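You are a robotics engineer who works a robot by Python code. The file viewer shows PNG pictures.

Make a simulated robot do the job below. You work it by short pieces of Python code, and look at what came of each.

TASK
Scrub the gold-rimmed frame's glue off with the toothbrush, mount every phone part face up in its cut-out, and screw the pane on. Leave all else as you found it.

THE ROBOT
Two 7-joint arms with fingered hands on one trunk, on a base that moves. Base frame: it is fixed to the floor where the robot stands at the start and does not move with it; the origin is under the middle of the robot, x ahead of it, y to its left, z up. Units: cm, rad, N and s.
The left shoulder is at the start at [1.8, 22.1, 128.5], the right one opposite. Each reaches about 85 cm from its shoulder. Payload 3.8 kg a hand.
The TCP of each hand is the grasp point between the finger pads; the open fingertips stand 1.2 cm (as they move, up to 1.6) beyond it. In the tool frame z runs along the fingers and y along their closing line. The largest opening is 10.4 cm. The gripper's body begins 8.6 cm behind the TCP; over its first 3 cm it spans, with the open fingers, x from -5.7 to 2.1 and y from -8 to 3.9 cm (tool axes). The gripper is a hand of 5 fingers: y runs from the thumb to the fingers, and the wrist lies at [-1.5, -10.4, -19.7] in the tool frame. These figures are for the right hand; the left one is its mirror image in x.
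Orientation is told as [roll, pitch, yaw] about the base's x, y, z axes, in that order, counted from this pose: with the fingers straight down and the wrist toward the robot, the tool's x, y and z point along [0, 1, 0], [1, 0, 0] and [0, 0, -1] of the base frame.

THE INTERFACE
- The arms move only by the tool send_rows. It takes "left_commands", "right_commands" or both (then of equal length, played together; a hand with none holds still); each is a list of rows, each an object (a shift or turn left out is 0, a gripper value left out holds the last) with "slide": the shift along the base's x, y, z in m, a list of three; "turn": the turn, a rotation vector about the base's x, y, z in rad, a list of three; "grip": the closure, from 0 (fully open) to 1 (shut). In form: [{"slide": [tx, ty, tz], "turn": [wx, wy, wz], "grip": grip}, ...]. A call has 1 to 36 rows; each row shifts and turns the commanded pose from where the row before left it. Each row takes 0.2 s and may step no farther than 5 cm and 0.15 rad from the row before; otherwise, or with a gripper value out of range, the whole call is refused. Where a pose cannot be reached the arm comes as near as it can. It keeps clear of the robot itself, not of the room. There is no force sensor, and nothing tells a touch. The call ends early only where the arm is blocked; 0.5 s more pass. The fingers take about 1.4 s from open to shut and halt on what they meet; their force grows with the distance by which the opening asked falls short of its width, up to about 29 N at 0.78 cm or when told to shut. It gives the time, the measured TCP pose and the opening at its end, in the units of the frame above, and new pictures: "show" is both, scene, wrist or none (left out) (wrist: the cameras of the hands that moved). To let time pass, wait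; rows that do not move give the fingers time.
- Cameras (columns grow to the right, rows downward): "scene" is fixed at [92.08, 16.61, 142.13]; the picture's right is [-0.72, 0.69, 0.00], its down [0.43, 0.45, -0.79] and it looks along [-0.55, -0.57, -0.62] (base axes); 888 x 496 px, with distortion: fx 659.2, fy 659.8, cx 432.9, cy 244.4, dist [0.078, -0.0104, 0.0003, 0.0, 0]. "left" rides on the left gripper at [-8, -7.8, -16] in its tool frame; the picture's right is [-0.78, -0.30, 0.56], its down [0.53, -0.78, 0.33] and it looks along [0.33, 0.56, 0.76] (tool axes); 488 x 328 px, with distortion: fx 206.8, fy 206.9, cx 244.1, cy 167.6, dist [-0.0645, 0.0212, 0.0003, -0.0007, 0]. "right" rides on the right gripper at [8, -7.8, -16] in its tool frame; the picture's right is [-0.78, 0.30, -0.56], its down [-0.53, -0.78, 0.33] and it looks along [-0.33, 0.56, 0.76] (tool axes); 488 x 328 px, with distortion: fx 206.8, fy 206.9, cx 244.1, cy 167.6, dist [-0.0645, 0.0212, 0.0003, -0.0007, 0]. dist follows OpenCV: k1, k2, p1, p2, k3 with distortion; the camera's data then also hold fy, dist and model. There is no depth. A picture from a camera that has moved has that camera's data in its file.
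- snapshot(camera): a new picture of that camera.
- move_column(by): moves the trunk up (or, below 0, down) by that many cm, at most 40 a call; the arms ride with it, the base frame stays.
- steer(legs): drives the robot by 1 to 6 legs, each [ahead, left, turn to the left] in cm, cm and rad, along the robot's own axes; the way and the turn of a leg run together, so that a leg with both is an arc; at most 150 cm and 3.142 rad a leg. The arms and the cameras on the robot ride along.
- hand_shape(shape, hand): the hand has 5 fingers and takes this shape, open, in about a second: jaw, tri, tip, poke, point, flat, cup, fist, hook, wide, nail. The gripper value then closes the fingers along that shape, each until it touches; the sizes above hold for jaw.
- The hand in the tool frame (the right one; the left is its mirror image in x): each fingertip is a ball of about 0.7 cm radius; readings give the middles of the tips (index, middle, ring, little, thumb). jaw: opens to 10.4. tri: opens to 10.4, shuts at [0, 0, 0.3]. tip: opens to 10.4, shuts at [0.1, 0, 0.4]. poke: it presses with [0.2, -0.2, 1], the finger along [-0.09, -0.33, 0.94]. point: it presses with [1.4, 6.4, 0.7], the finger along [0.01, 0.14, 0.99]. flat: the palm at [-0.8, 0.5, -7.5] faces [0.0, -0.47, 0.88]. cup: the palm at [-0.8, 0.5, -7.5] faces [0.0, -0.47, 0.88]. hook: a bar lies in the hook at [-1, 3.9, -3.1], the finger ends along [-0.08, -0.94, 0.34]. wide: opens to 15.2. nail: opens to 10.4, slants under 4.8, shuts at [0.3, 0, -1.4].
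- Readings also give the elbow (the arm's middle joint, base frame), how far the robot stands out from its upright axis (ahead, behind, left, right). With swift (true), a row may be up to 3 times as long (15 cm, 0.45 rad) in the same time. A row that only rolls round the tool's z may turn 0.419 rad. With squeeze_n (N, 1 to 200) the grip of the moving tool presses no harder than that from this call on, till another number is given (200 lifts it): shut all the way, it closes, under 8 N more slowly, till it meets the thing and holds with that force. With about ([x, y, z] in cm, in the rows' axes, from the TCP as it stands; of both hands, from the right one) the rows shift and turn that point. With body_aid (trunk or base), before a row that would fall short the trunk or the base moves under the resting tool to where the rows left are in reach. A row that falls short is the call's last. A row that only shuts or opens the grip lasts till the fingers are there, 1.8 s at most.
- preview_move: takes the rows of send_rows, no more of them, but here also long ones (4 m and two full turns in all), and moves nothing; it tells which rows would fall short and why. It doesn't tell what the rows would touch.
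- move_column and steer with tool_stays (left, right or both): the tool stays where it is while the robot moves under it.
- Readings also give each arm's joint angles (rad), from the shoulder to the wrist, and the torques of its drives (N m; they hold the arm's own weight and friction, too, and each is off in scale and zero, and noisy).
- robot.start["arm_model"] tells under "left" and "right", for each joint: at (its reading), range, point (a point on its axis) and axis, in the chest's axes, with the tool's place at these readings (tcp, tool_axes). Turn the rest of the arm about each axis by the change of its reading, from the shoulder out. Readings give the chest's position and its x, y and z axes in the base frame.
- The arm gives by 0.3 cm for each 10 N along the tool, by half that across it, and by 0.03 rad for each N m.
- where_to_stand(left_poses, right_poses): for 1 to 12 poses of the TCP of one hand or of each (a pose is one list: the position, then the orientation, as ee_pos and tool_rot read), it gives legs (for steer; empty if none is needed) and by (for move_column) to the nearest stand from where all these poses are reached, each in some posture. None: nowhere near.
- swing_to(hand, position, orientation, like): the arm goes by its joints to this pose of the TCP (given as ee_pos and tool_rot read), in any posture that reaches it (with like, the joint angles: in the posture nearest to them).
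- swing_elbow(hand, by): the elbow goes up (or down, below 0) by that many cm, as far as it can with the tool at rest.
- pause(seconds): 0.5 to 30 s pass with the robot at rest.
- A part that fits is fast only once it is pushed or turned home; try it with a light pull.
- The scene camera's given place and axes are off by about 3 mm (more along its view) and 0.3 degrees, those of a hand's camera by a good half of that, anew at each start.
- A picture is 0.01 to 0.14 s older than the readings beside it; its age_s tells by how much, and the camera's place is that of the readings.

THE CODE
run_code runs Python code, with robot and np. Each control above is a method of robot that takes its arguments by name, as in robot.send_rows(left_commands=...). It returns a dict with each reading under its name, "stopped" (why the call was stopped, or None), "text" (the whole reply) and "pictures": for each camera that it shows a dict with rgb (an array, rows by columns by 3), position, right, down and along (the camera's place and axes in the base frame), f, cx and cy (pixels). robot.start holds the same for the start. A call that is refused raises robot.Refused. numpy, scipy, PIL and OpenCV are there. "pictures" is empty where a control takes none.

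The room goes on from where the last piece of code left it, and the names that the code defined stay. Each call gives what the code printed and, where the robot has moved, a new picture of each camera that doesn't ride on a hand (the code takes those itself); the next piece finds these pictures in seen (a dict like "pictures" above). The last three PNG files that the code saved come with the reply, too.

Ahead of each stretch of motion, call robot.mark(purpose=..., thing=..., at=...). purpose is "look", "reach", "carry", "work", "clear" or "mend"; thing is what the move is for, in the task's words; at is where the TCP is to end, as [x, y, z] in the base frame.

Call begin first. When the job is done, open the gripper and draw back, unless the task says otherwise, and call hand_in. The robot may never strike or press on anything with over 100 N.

Request:
begin()

```text
The code runs in /workdir/runs/start0.
t: 0.0
left_ee_pos: [49.62, -3.83, 97.6]
left_tool_rot: [-0.001, -0.001, 0.001]
left_opening: 10.37
left_shape: jaw
left_fingertips: [[-0.63, 5.76, 0.31], [1.13, 5.88, 0.41], [2.82, 5.92, 0.0], [4.32, 5.73, -1.87], [0.0, -5.87, 0.24]]
left_joint angles: [0.695, 0.119, -0.894, 1.679, 0.091, -1.599, 0.897]
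left_joint torques: [12.24, -3.7, 3.97, 8.12, -0.44, 0.46, -0.08]
left_elbow: [21.45, 23.42, 106.62]
right_ee_pos: [29.55, -35.18, 97.89]
right_tool_rot: [0.0, 0.0, -0.001]
right_opening: 10.36
right_shape: jaw
right_fingertips: [[0.64, 5.8, 0.32], [-1.09, 5.89, 0.44], [-2.8, 5.96, 0.01], [-4.25, 5.79, -1.94], [0.01, -5.91, 0.19]]
right_joint angles: [0.545, 2.063, -1.169, 2.51, 0.497, -0.487, 1.314]
right_joint torques: [2.29, 8.79, 5.14, 0.48, -0.34, 0.22, 0.02]
right_elbow: [-2.67, -49.23, 138.98]
trunk travel left (down, up): [-35.6, 10.0]
robot x, y, heading: [0.32, -0.22, -0.001]
stands out: [57.2, 31.6, 29.9, 56.2]
chest position: [-2.18, 0.06, 128.55]
chest axes: [[0.9996, 0.0, -0.028], [0.0, 1.0, 0.0001], [0.028, -0.0001, 0.9996]]
at 0 s; pictures: scene
```

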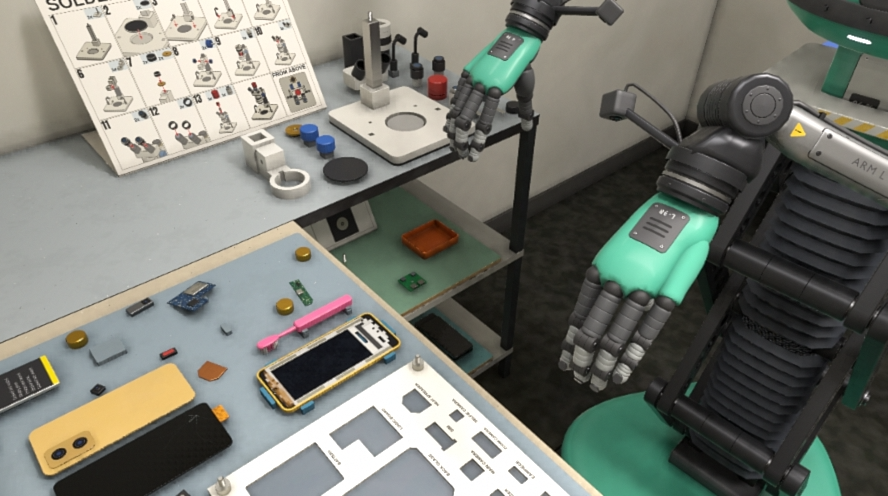

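```python
from PIL import Image
import cv2, os
print(robot.start.keys())
print(robot.start.get('text'))
for c in ['scene','left','right']:
    r=robot.snapshot(camera=c)
    p=r['pictures'][c]
    print(c,{k:v for k,v in p.items() if k!='rgb'})
    im=Image.fromarray(p['rgb'])
    im=im.resize((im.width*2,im.height*2),Image.LANCZOS)
    im.save(f'{c}.png')
    globals()['p0_'+c]=p
print(robot.start['arm_model'])
```

```text
dict_keys(['stopped', 'text', 't', 'left_ee_pos', 'left_tool_rot', 'left_opening', 'left_shape', 'left_fingertips', 'left_joint angles', 'left_joint torques', 'left_elbow', 'right_ee_pos', 'right_tool_rot', 'right_opening', 'right_shape', 'right_fingertips', 'right_joint angles', 'right_joint torques', 'right_elbow', 'trunk travel left (down, up)', 'robot x, y, heading', 'stands out', 'chest position', 'chest axes', 'pictures', 'arm_model'])
t: 0.0
left_ee_pos: [49.62, -3.83, 97.6]
left_tool_rot: [-0.001, -0.001, 0.001]
left_opening: 10.37
left_shape: jaw
left_fingertips: [[-0.63, 5.76, 0.31], [1.13, 5.88, 0.41], [2.82, 5.92, 0.0], [4.32, 5.73, -1.87], [0.0, -5.87, 0.24]]
left_joint angles: [0.695, 0.119, -0.894, 1.679, 0.091, -1.599, 0.897]
left_joint torques: [12.24, -3.7, 3.97, 8.12, -0.44, 0.46, -0.08]
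left_elbow: [21.45, 23.42, 106.62]
right_ee_pos: [29.55, -35.18, 97.89]
right_tool_rot: [0.0, 0.0, -0.001]
right_opening: 10.36
right_shape: jaw
right_fingertips: [[0.64, 5.8, 0.32], [-1.09, 5.89, 0.44], [-2.8, 5.96, 0.01], [-4.25, 5.79, -1.94], [0.01, -5.91, 0.19]]
right_joint angles: [0.545, 2.063, -1.169, 2.51, 0.497, -0.487, 1.314]
right_joint torques: [2.29, 8.79, 5.14, 0.48, -0.34, 0.22, 0.02]
right_elbow: [-2.67, -49.23, 138.98]
trunk travel left (down, up): [-35.6, 10.0]
robot x, y, heading: [0.32, -0.22, -0.001]
stands out: [57.2, 31.6, 29.9, 56.2]
chest position: [-2.18, 0.06, 128.55]
chest axes: [[0.9996, 0.0, -0.028], [0.0, 1.0, 0.0001], [0.028, -0.0001, 0.9996]]
scene {'position': array([ 92.08,  16.61, 142.13]), 'right': array([-0.7204,  0.6936,  0.    ]), 'down': array([ 0.4287,  0.4453, -0.7861]), 'along': array([-0.5452, -0.5663, -0.6181]), 'f': 659.2, 'cx': 432.9, 'cy': 244.4, 'fy': 659.8, 'dist': array([ 0.078 , -0.0104,  0.0003,  0.    ,  0.    ]), 'model': 'radial', 'age_s': 0.11}
left {'position': array([ 41.84, -11.91, 113.81]), 'right': array([-0.2955, -0.7759, -0.5574]), 'down': array([-0.7767,  0.5348, -0.3327]), 'along': array([ 0.5562,  0.3347, -0.7607]), 'f': 206.8, 'cx': 244.1, 'cy': 167.6, 'fy': 206.9, 'dist': array([-0.0645,  0.0212,  0.0003, -0.0007,  0.    ]), 'model': 'radial', 'age_s': 0.095}
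right {'position': array([ 21.76, -27.38, 113.91]), 'right': array([ 0.2967, -0.7766,  0.5558]), 'down': array([-0.7763, -0.5351, -0.3332]), 'along': array([ 0.5561, -0.3326, -0.7616]), 'f': 206.8, 'cx': 244.1, 'cy': 167.6, 'fy': 206.9, 'dist': array([-0.0645,  0.0212,  0.0003, -0.0007,  0.    ]), 'model': 'radial', 'age_s': 0.11}
{'left': {'at': [0.69394, 0.11903, -0.89274, 1.67936, 0.09058, -1.59942, 0.8978], 'range': [[-1.15192, 2.96706], [-0.40143, 2.56563], [-2.56563, 2.56563], [0.03491, 2.51327], [-2.86234, 2.86234], [-2.00713, 2.00713], [-3.00197, 3.00197]], 'point': [[3.98, 15.22, 0.02], [3.98, 22.12, 0.02], [9.55, 23.16, -6.66], [24.13, 23.3, -21.29], [31.1, 15.2, -19.11], [41.57, -2.23, -9.94], [45.0, -2.23, -14.24]], 'axis': [[0.0, -1.0, 0.0001], [0.7686, 0.0001, 0.6397], [-0.6352, -0.1187, 0.7632], [-0.5509, -0.6229, -0.5554], [-0.4693, 0.7816, -0.411], [-0.6111, -0.6234, -0.4878], [-0.6238, -0.0001, 0.7816]], 'slides': [False, False, False, False, False, False, False], 'tcp': [52.56, -3.73, -29.37], 'tool_axes': [[-0.0001, 1.0, 0.0], [0.9996, 0.0001, 0.0278], [0.0278, 0.0, -0.9996]]}, 'right': {'at': [0.54507, 2.06333, -1.16955, 2.50891, 0.49707, -0.48712, 1.31493], 'range': [[-1.15192, 2.96706], [-0.40143, 2.56563], [-2.56563, 2.56563], [0.03491, 2.51327], [-2.86234, 2.86234], [-2.00713, 2.00713], [-3.00197, 3.00197]], 'point': [[3.98, -15.19, 0.03], [3.98, -22.1, 0.03], [1.84, -29.81, 3.57], [-0.95, -49.11, 10.39], [7.18, -46.94, 3.45], [21.54, -36.83, -10.3], [24.98, -36.83, -14.6]], 'axis': [[0.0, -1.0, 0.0001], [-0.855, -0.0001, -0.5185], [-0.2452, -0.8811, 0.4044], [0.6087, 0.1848, 0.7716], [0.6439, 0.4532, -0.6165], [0.7561, -0.2534, 0.6034], [0.6239, 0.0005, -0.7815]], 'slides': [False, False, False, False, False, False, False], 'tcp': [32.53, -35.32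, -29.72], 'tool_axes': [[0.0, 1.0, 0.0006], [0.9996, 0.0, 0.0279], [0.0279, 0.0006, -0.9996]]}}
at 0 s; pictures: scene.png, left.png, right.png
```

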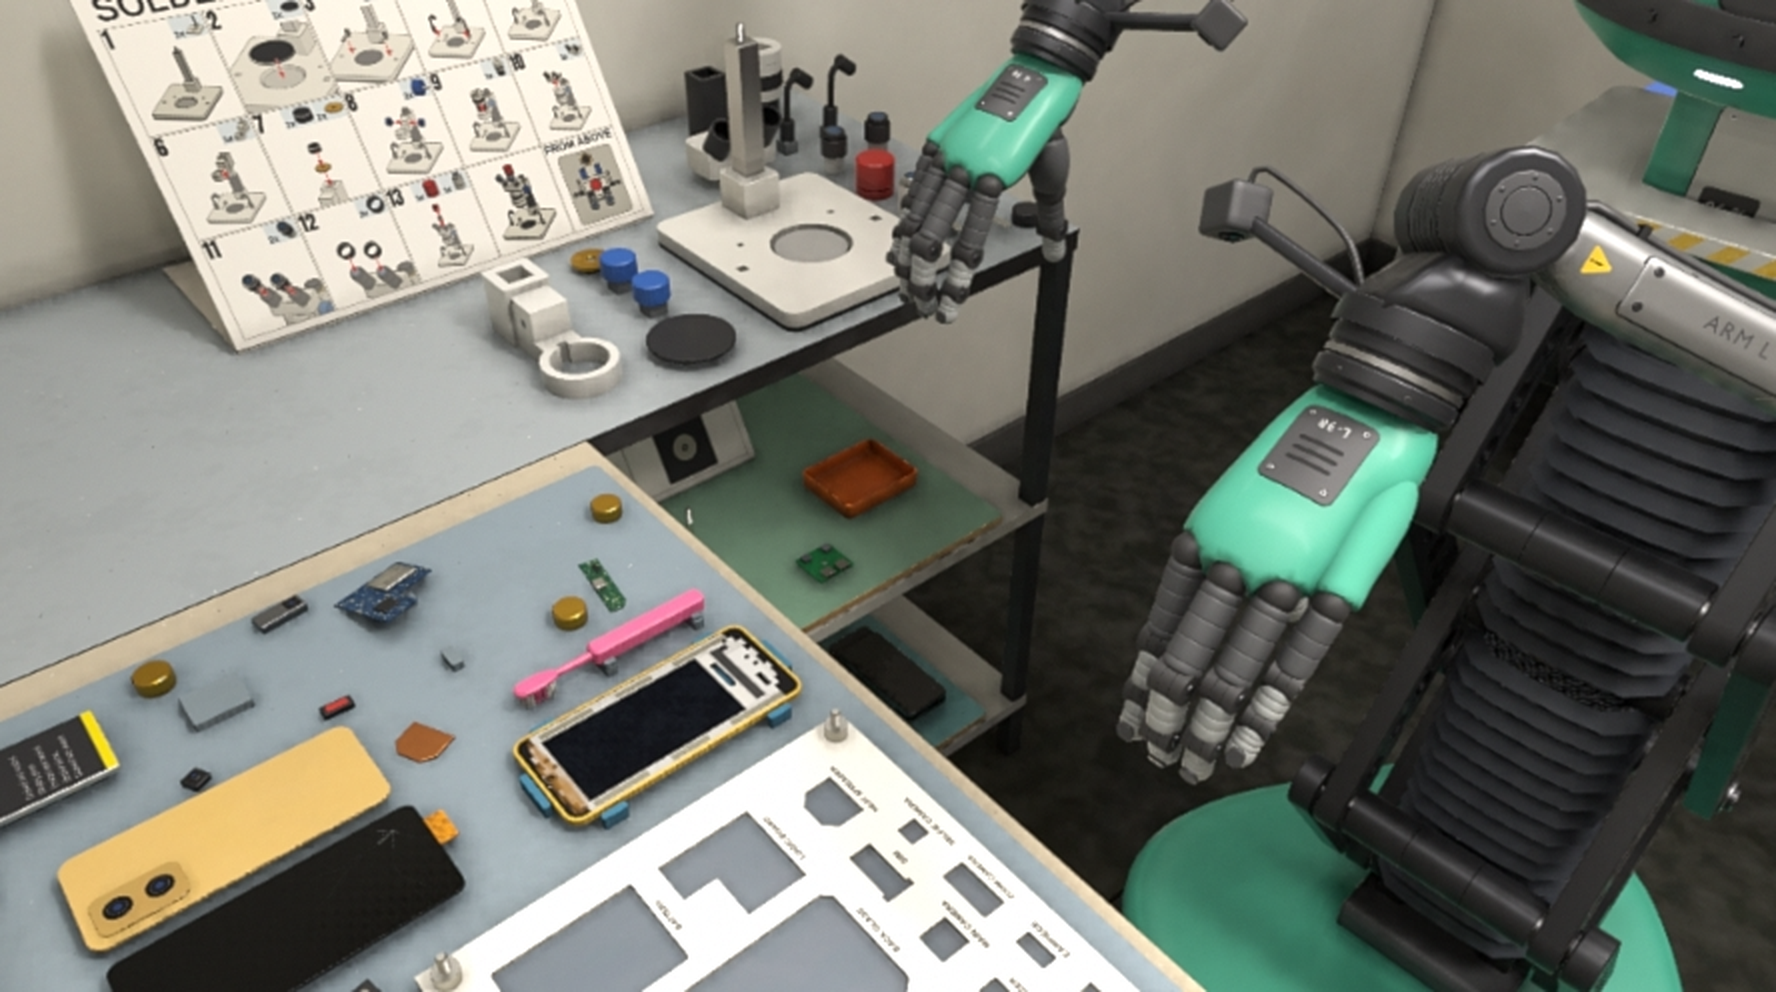

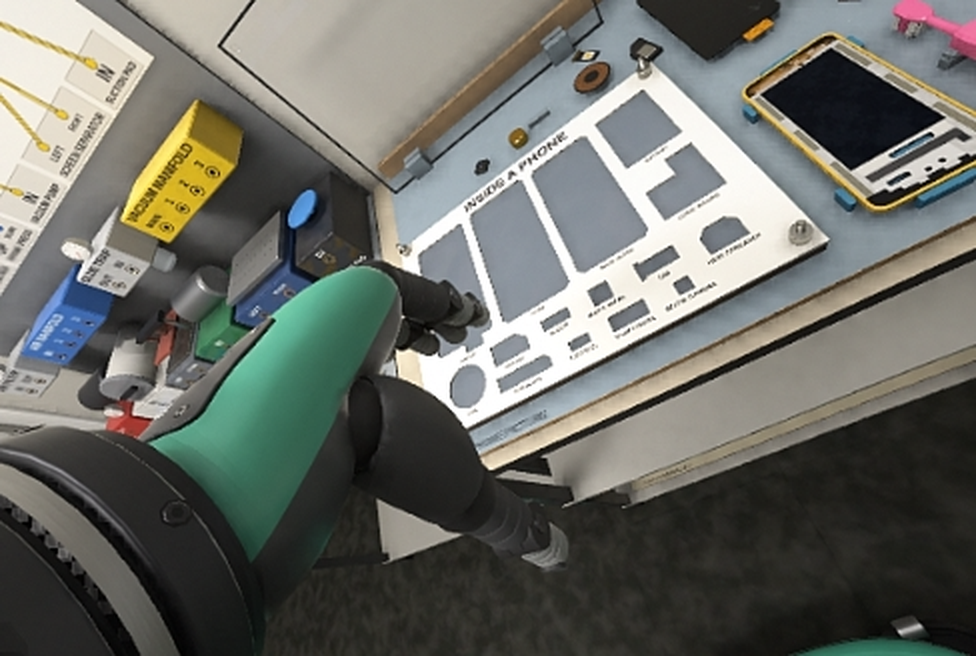

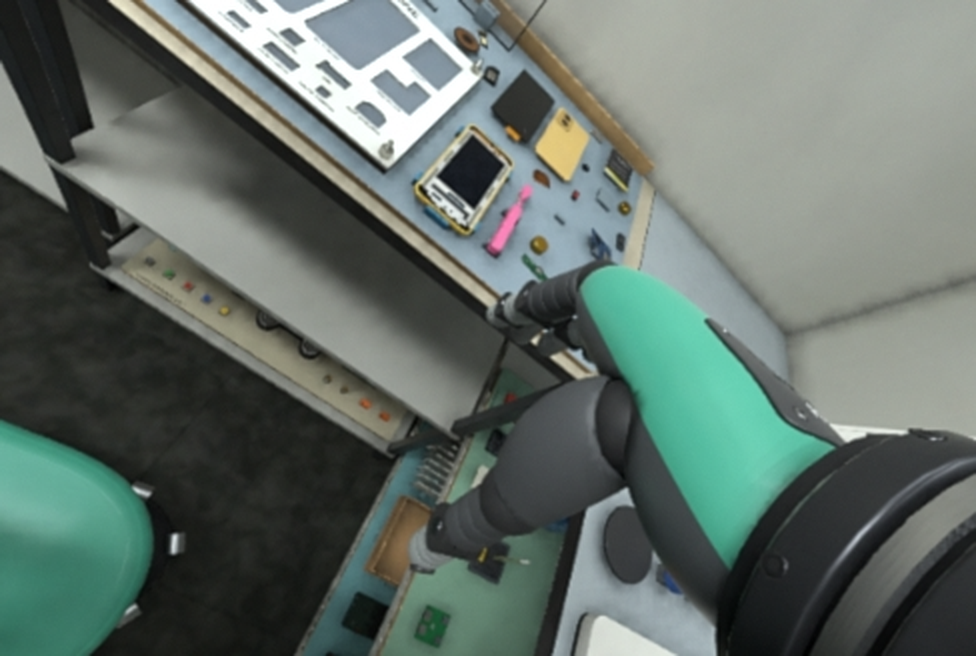

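```python
def Kd(p):
    K=np.array([[p['f'],0,p['cx']],[0,p.get('fy',p['f']),p['cy']],[0,0,1.]])
    return K,np.array(p['dist'],float)
def Rcam(p):
    R=np.array([p['right'],p['down'],p['along']],float)
    u,s,vt=np.linalg.svd(R); return u@vt
def ray(p,uv):
    K,d=Kd(p)
    n=cv2.undistortPointsIter(np.array(uv,float).reshape(-1,1,2),K,d,None,None,(3,50,1e-9)).reshape(-1,2)
    v=np.c_[n,np.ones(len(n))]@Rcam(p)
    return v/np.linalg.norm(v,axis=1,keepdims=True)
def onz(p,uv,z):
    v=ray(p,uv); o=np.array(p['position'],float)
    t=(z-o[2])/v[:,2]
    return (o+v*t[:,None]).squeeze()
def proj(p,X):
    X=np.array(X,float).reshape(-1,3)
    K,d=Kd(p); R=Rcam(p)
    c=(X-np.array(p['position']))@R.T
    x=c[:,0]/c[:,2]; y=c[:,1]/c[:,2]; r2=x*x+y*y
    rad=1+d[0]*r2+d[1]*r2*r2+d[4]*r2**3
    xd=x*rad+2*d[2]*x*y+d[3]*(r2+2*x*x); yd=y*rad+d[2]*(r2+2*y*y)+2*d[3]*x*y
    uv=np.c_[K[0,0]*xd+K[0,2],K[1,1]*yd+K[1,2]]
    uv[(c[:,2]<=0.1)|(r2>4)]=-1e4
    return uv.squeeze()
def tri(obs):
    A=np.zeros((3,3));b=np.zeros(3);L=[]
    for p,uv in obs:
        v=ray(p,uv)[0];o=np.array(p['position'],float);M=np.eye(3)-np.outer(v,v);A+=M;b+=M@o;L.append((M,o))
    X=np.linalg.solve(A,b)
    return X,[round(float(np.linalg.norm(M@(X-o))),2) for M,o in L]
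from PIL import ImageDraw
def crop(p,box,s,name,grid=True,step=None):
    rgb=p['rgb'] if isinstance(p,dict) else p
    x0,y0,x1,y1=box
    im=Image.fromarray(rgb).crop(box).resize((int((x1-x0)*s),int((y1-y0)*s)),Image.BICUBIC)
    if grid:
        d=ImageDraw.Draw(im); st=step or (10 if s>=6 else 20)
        for x in range((x0//st+1)*st,x1,st):
            X=(x-x0+.5)*s; d.line([(X,0),(X,8)],fill=(255,0,0)); d.text((X+2,8),str(x),fill=(255,0,0))
        for y in range((y0//st+1)*st,y1,st):
            Y=(y-y0+.5)*s; d.line([(0,Y),(8,Y)],fill=(255,0,0)); d.text((10,Y-5),str(y),fill=(255,0,0))
    im.save(name); return im
crop(p0_scene,(200,230,440,440),6,'a.png')
crop(p0_scene,(0,260,260,496),6,'b.png')
crop(p0_left,(180,0,488,230),5,'c.png')
```

```text
at 0 s; pictures: a.png, b.png, c.png
```

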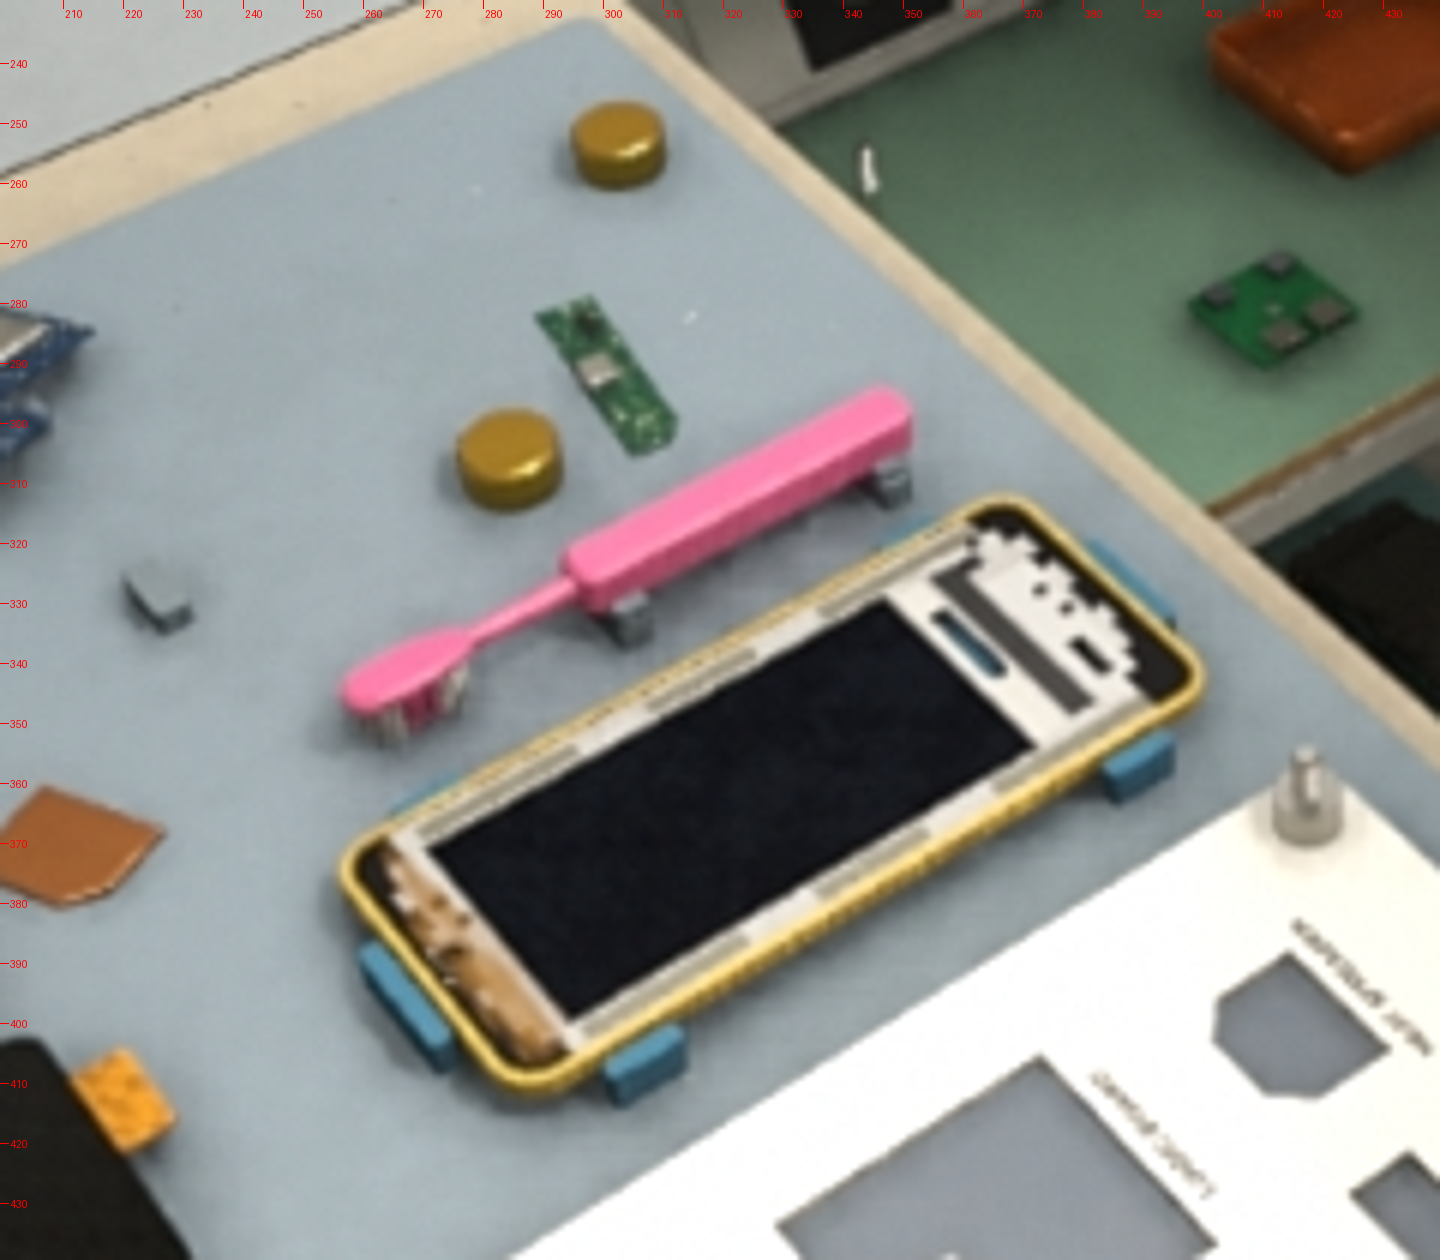

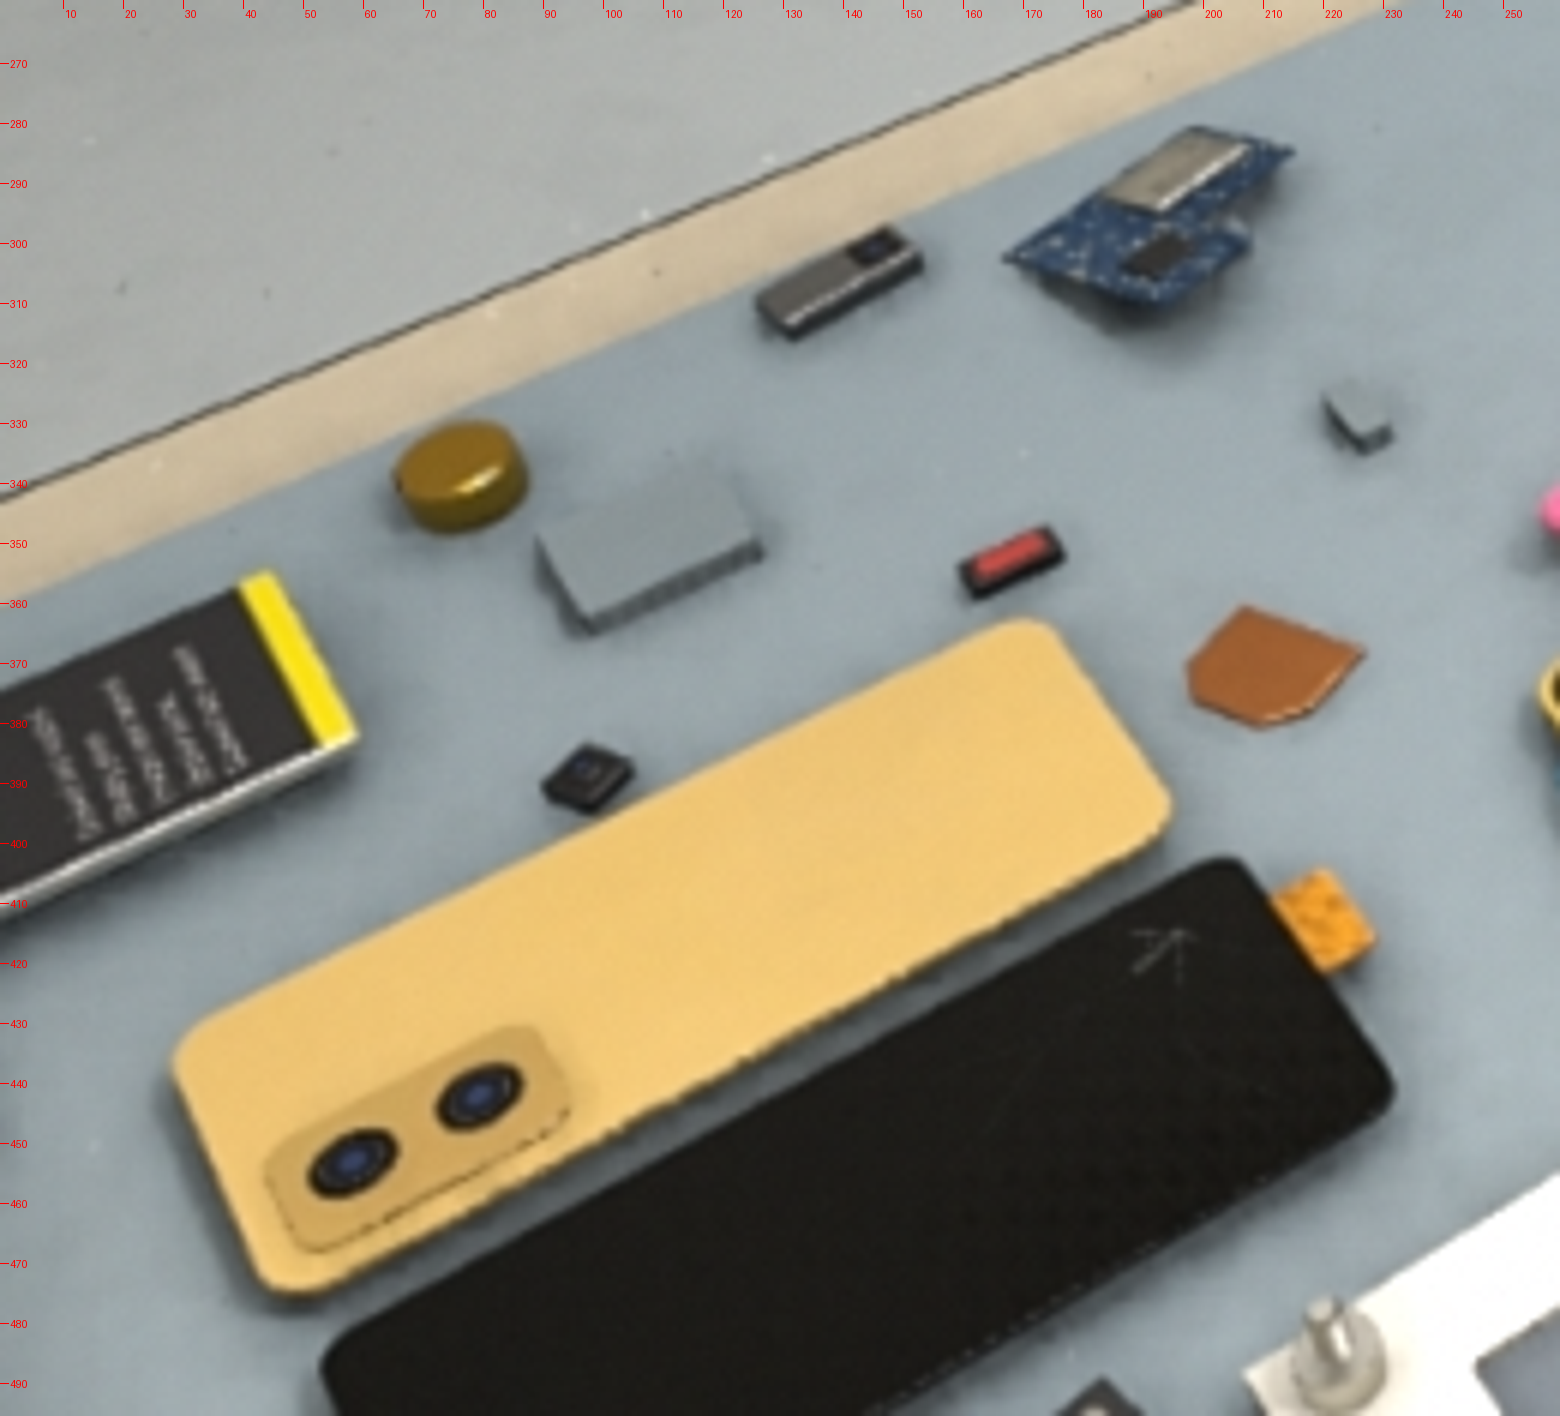

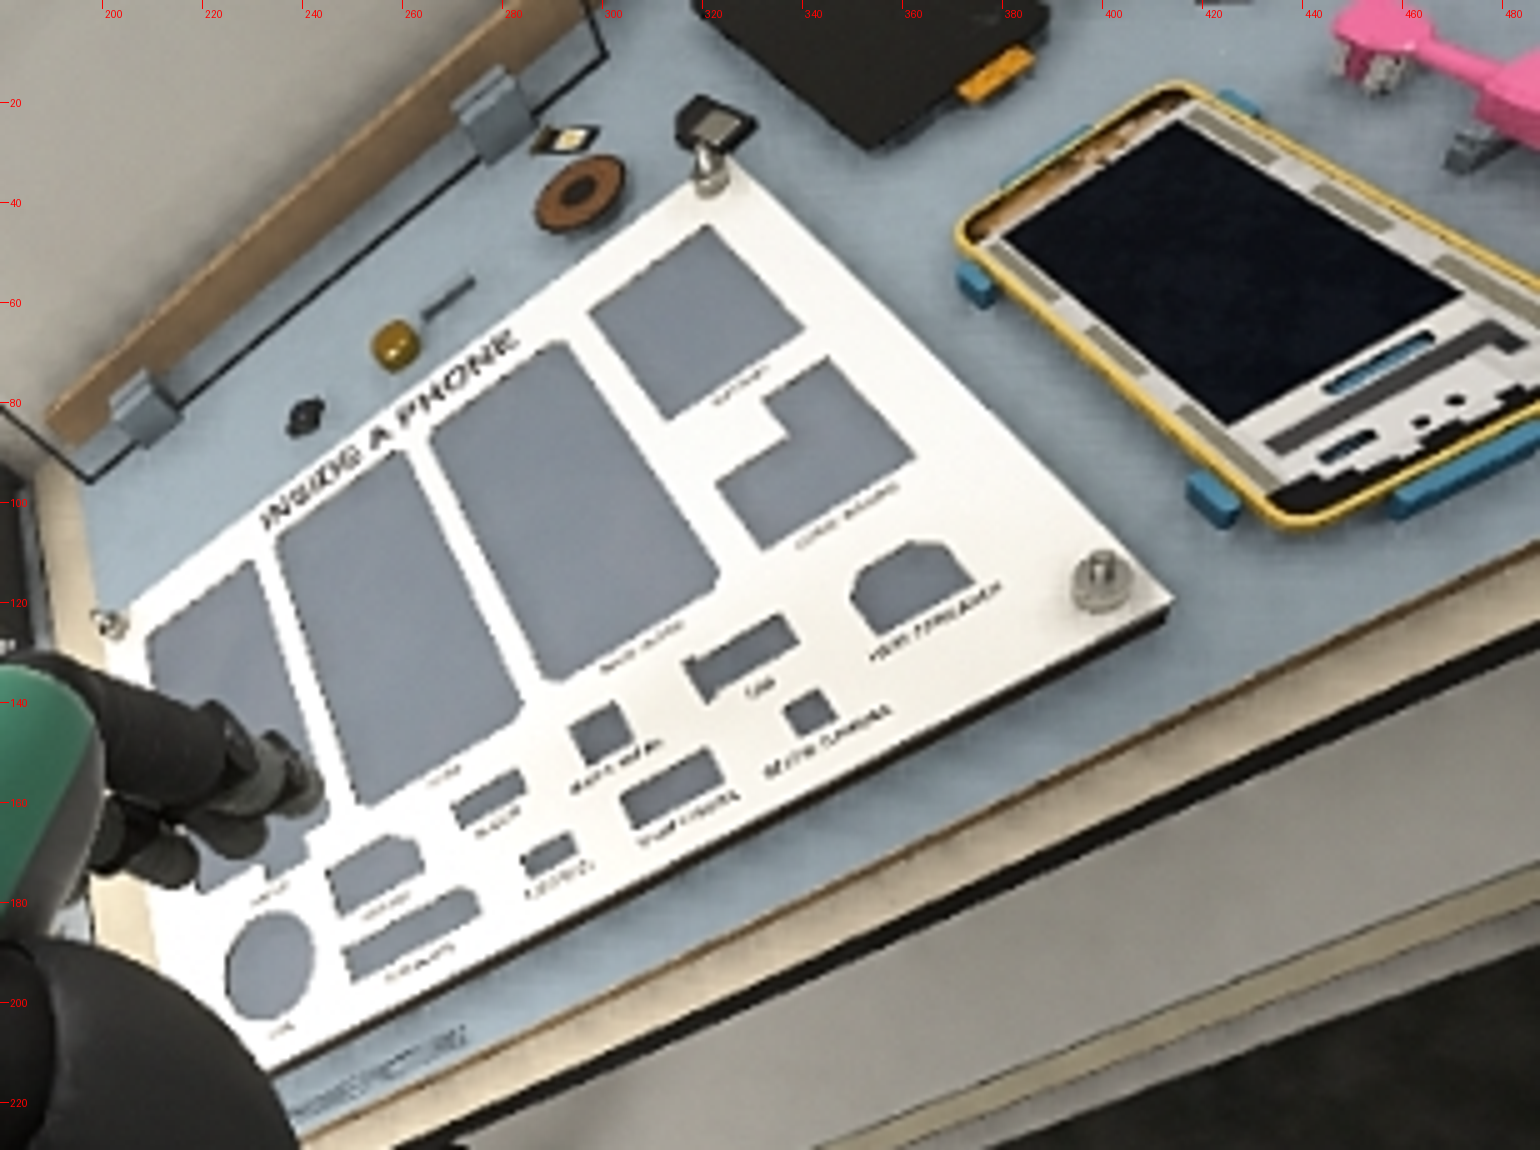

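```python
S,L,R_=p0_scene,p0_left,p0_right
print('logic corner',tri([(S,(372.5,405)),(L,(362.5,91))]))
print('logic corner2',tri([(S,(328.5,433.5)),(L,(345.3,70.7))]))
print('battery corner',tri([(S,(245,487)),(L,(321,44.2))]))
print('post top',tri([(S,(417,354.5)),(L,(400,111))]))
print('post top2',tri([(S,(220.5,477.5)),(L,(320.5,29))]))
print('frame black c1',tri([(S,(347,329)),(L,(472.3,58.3))]))
print('frame black c2',tri([(S,(372,353.7)),(L,(425,84.5))]))
print('frame black c3',tri([(S,(294,399.3)),(L,(380,47.2))]))
print('frame black c4',tri([(S,(270.3,371)),(L,(415,23.3))]))
crop(p0_right,(80,0,340,200),6,'a.png')
crop(p0_scene,(170,340,620,496),4,'b.png')
crop(p0_left,(225,0,345,100),12,'c.png')
```

```text
logic corner (array([ 64.1311135 , -22.46234436,  81.99265337]), [0.23, 0.23])
logic corner2 (array([ 69.90839969, -22.95010068,  81.965593  ]), [0.29, 0.29])
battery corner (array([ 79.5800253 , -23.64224987,  82.04707815]), [0.27, 0.27])
post top (array([ 56.56310881, -23.21406591,  83.87263009]), [0.21, 0.21])
post top2 (array([ 81.1058886 , -25.00308431,  83.88166432]), [0.28, 0.28])
frame black c1 (array([ 58.63123358, -34.23423417,  81.6914269 ]), [0.33, 0.33])
frame black c2 (array([ 59.08498627, -28.68348843,  81.7113534 ]), [0.27, 0.27])
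frame black c3 (array([ 69.84306209, -29.46521276,  81.71745508]), [0.21, 0.21])
frame black c4 (array([ 69.45297107, -34.98877245,  81.77578032]), [0.31, 0.31])
at 0 s; pictures: a.png, b.png, c.png
```

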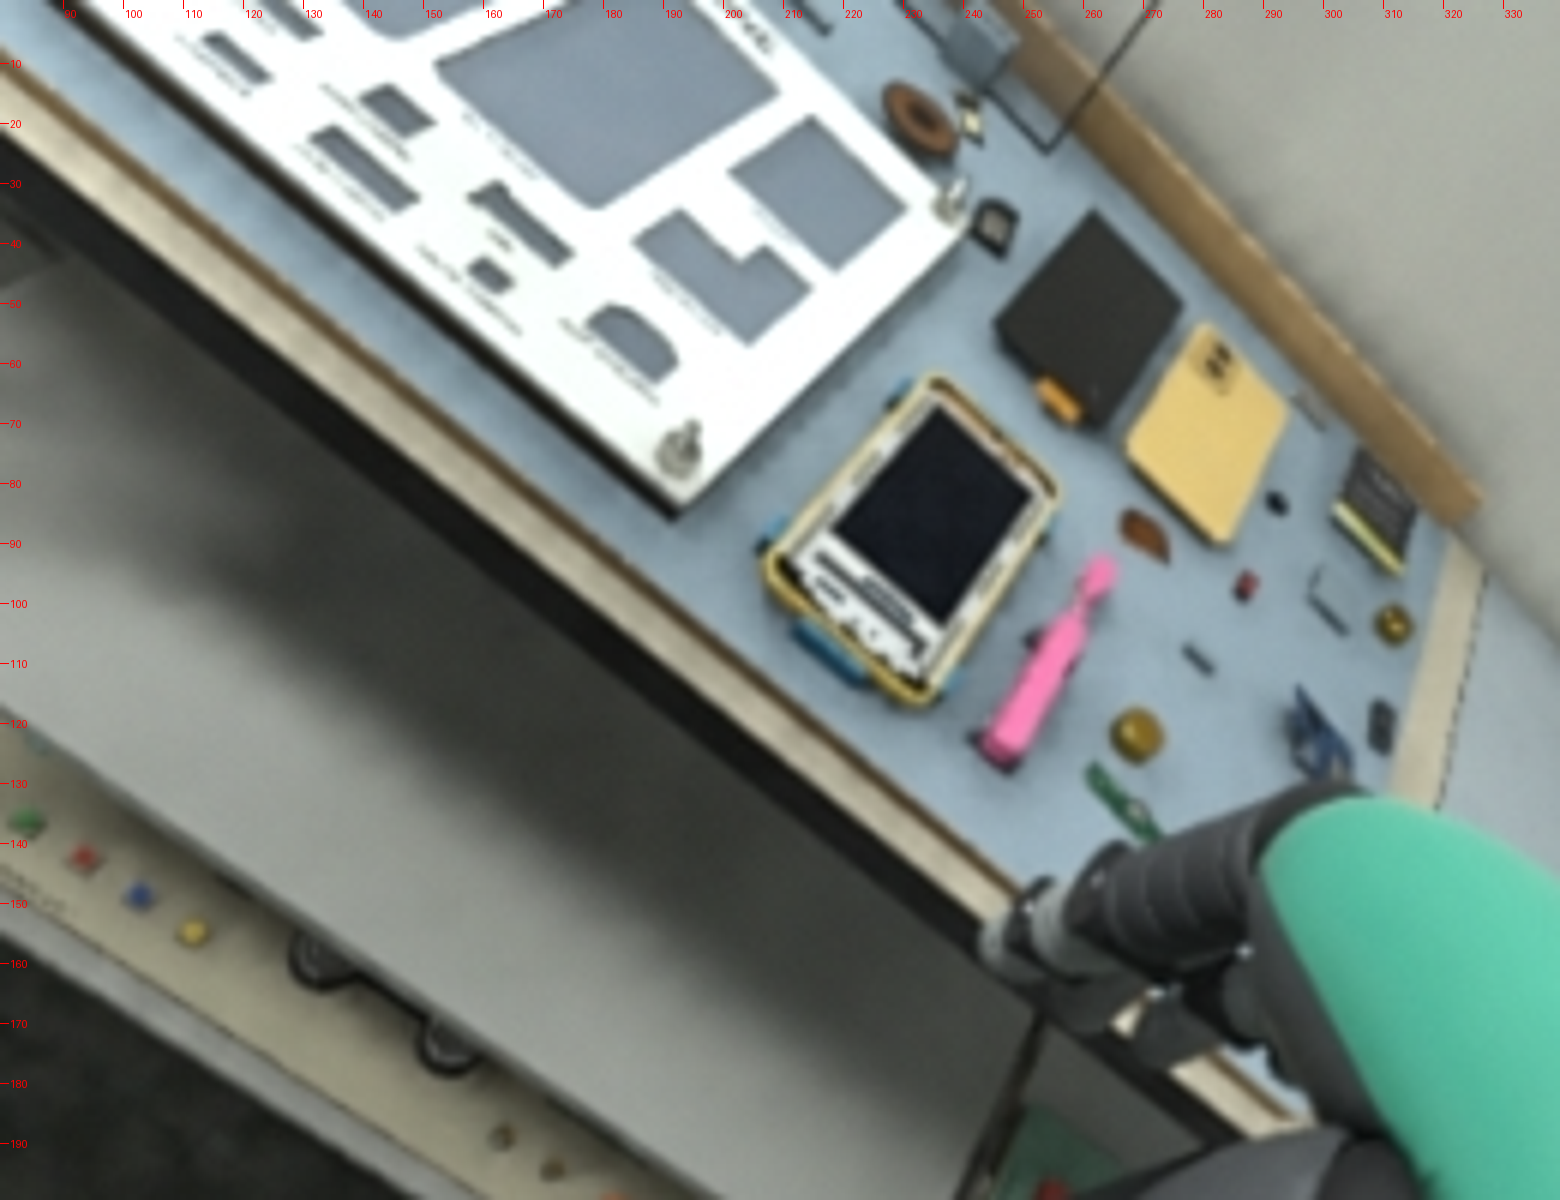

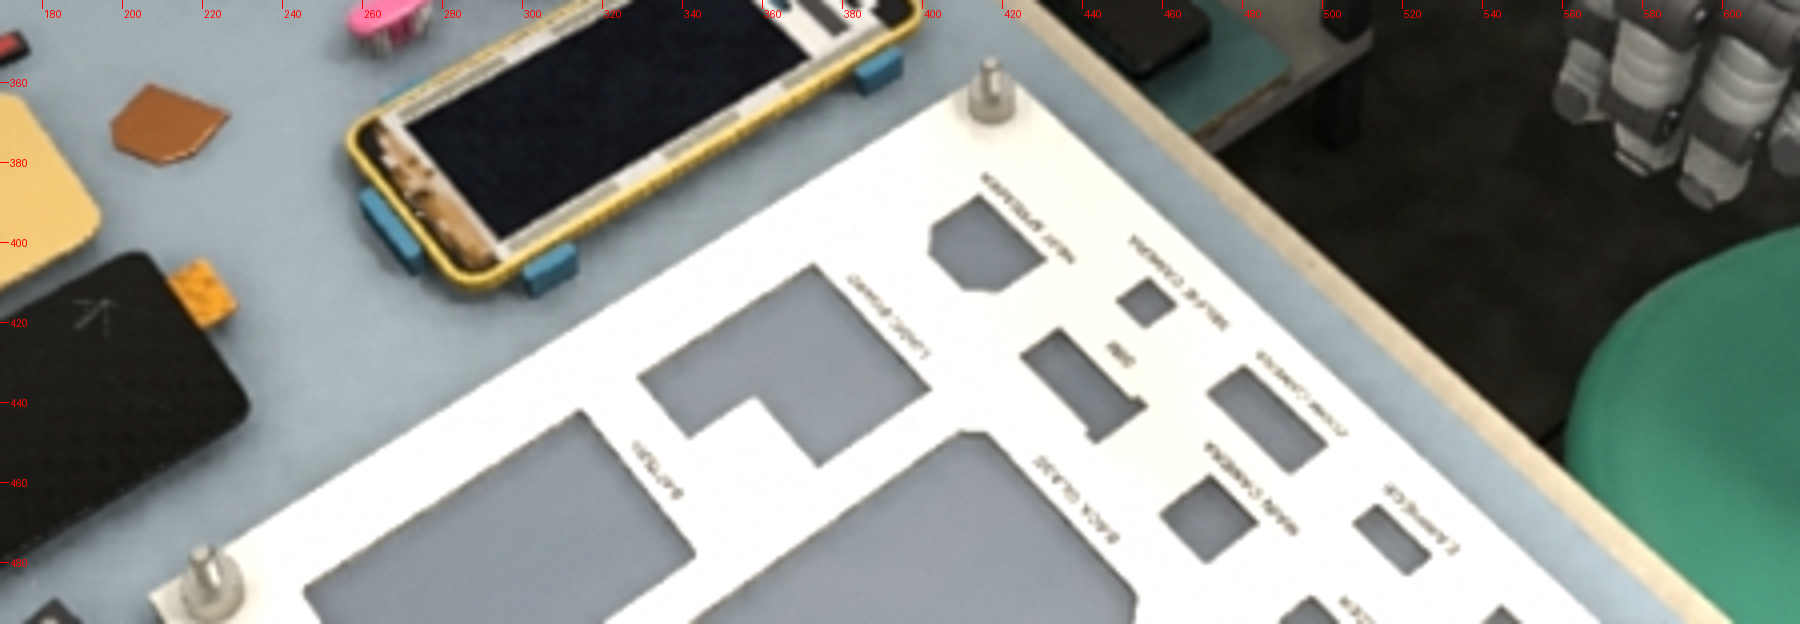

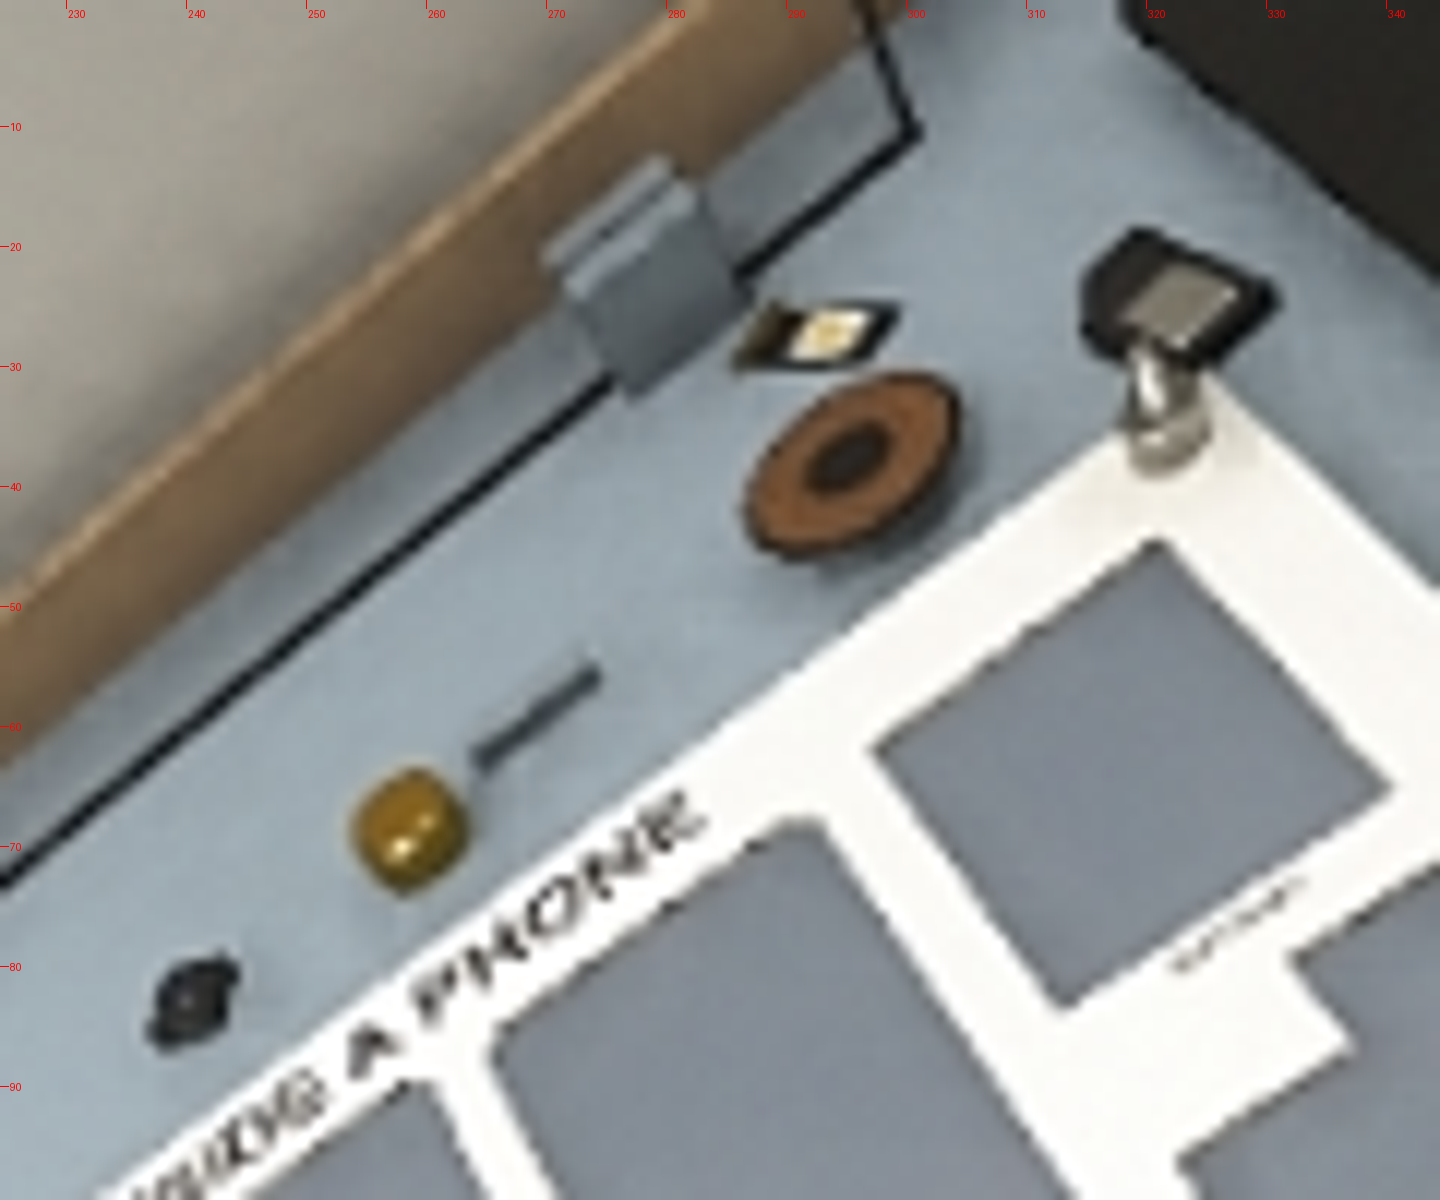

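```python
def ortho(p,z,xr,yr,s=20,name=None,grid=5,lines=False):
    # top view: up=+x, left=+y
    H=int((xr[1]-xr[0])*s);W=int((yr[1]-yr[0])*s)
    xs=xr[1]-(np.arange(H)+.5)/s; ys=yr[1]-(np.arange(W)+.5)/s
    X,Y=np.meshgrid(xs,ys,indexing='ij')
    uv=proj(p,np.c_[X.ravel(),Y.ravel(),np.full(X.size,z)]).reshape(H,W,2).astype(np.float32)
    o=cv2.remap(p['rgb'],uv[...,0],uv[...,1],cv2.INTER_CUBIC)
    im=Image.fromarray(o)
    if grid:
        d=ImageDraw.Draw(im)
        for x in np.arange(np.ceil(xr[0]/grid)*grid,xr[1],grid):
            v=(xr[1]-x)*s; d.line([(0,v),(10,v)],fill=(255,0,0)); d.text((12,v-5),f'{x:g}',fill=(255,0,0))
            for y in np.arange(np.ceil(yr[0]/grid)*grid,yr[1],grid):
                u=(yr[1]-y)*s; d.line([(u-2,v),(u+2,v)],fill=(255,0,0)); d.line([(u,v-2),(u,v+2)],fill=(255,0,0))
        for y in np.arange(np.ceil(yr[0]/grid)*grid,yr[1],grid):
            u=(yr[1]-y)*s; d.line([(u,0),(u,10)],fill=(255,0,0)); d.text((u+2,10),f'{y:g}',fill=(255,0,0))
    if name: im.save(name)
    return im
ortho(S,81.3,(45,100),(-65,25),18,'a.png')
ortho(L,82,(45,100),(-65,25),18,'b.png')
ortho(R_,81.3,(45,100),(-65,25),18,'c.png')
```

```text
at 0 s; pictures: a.png, b.png, c.png
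```

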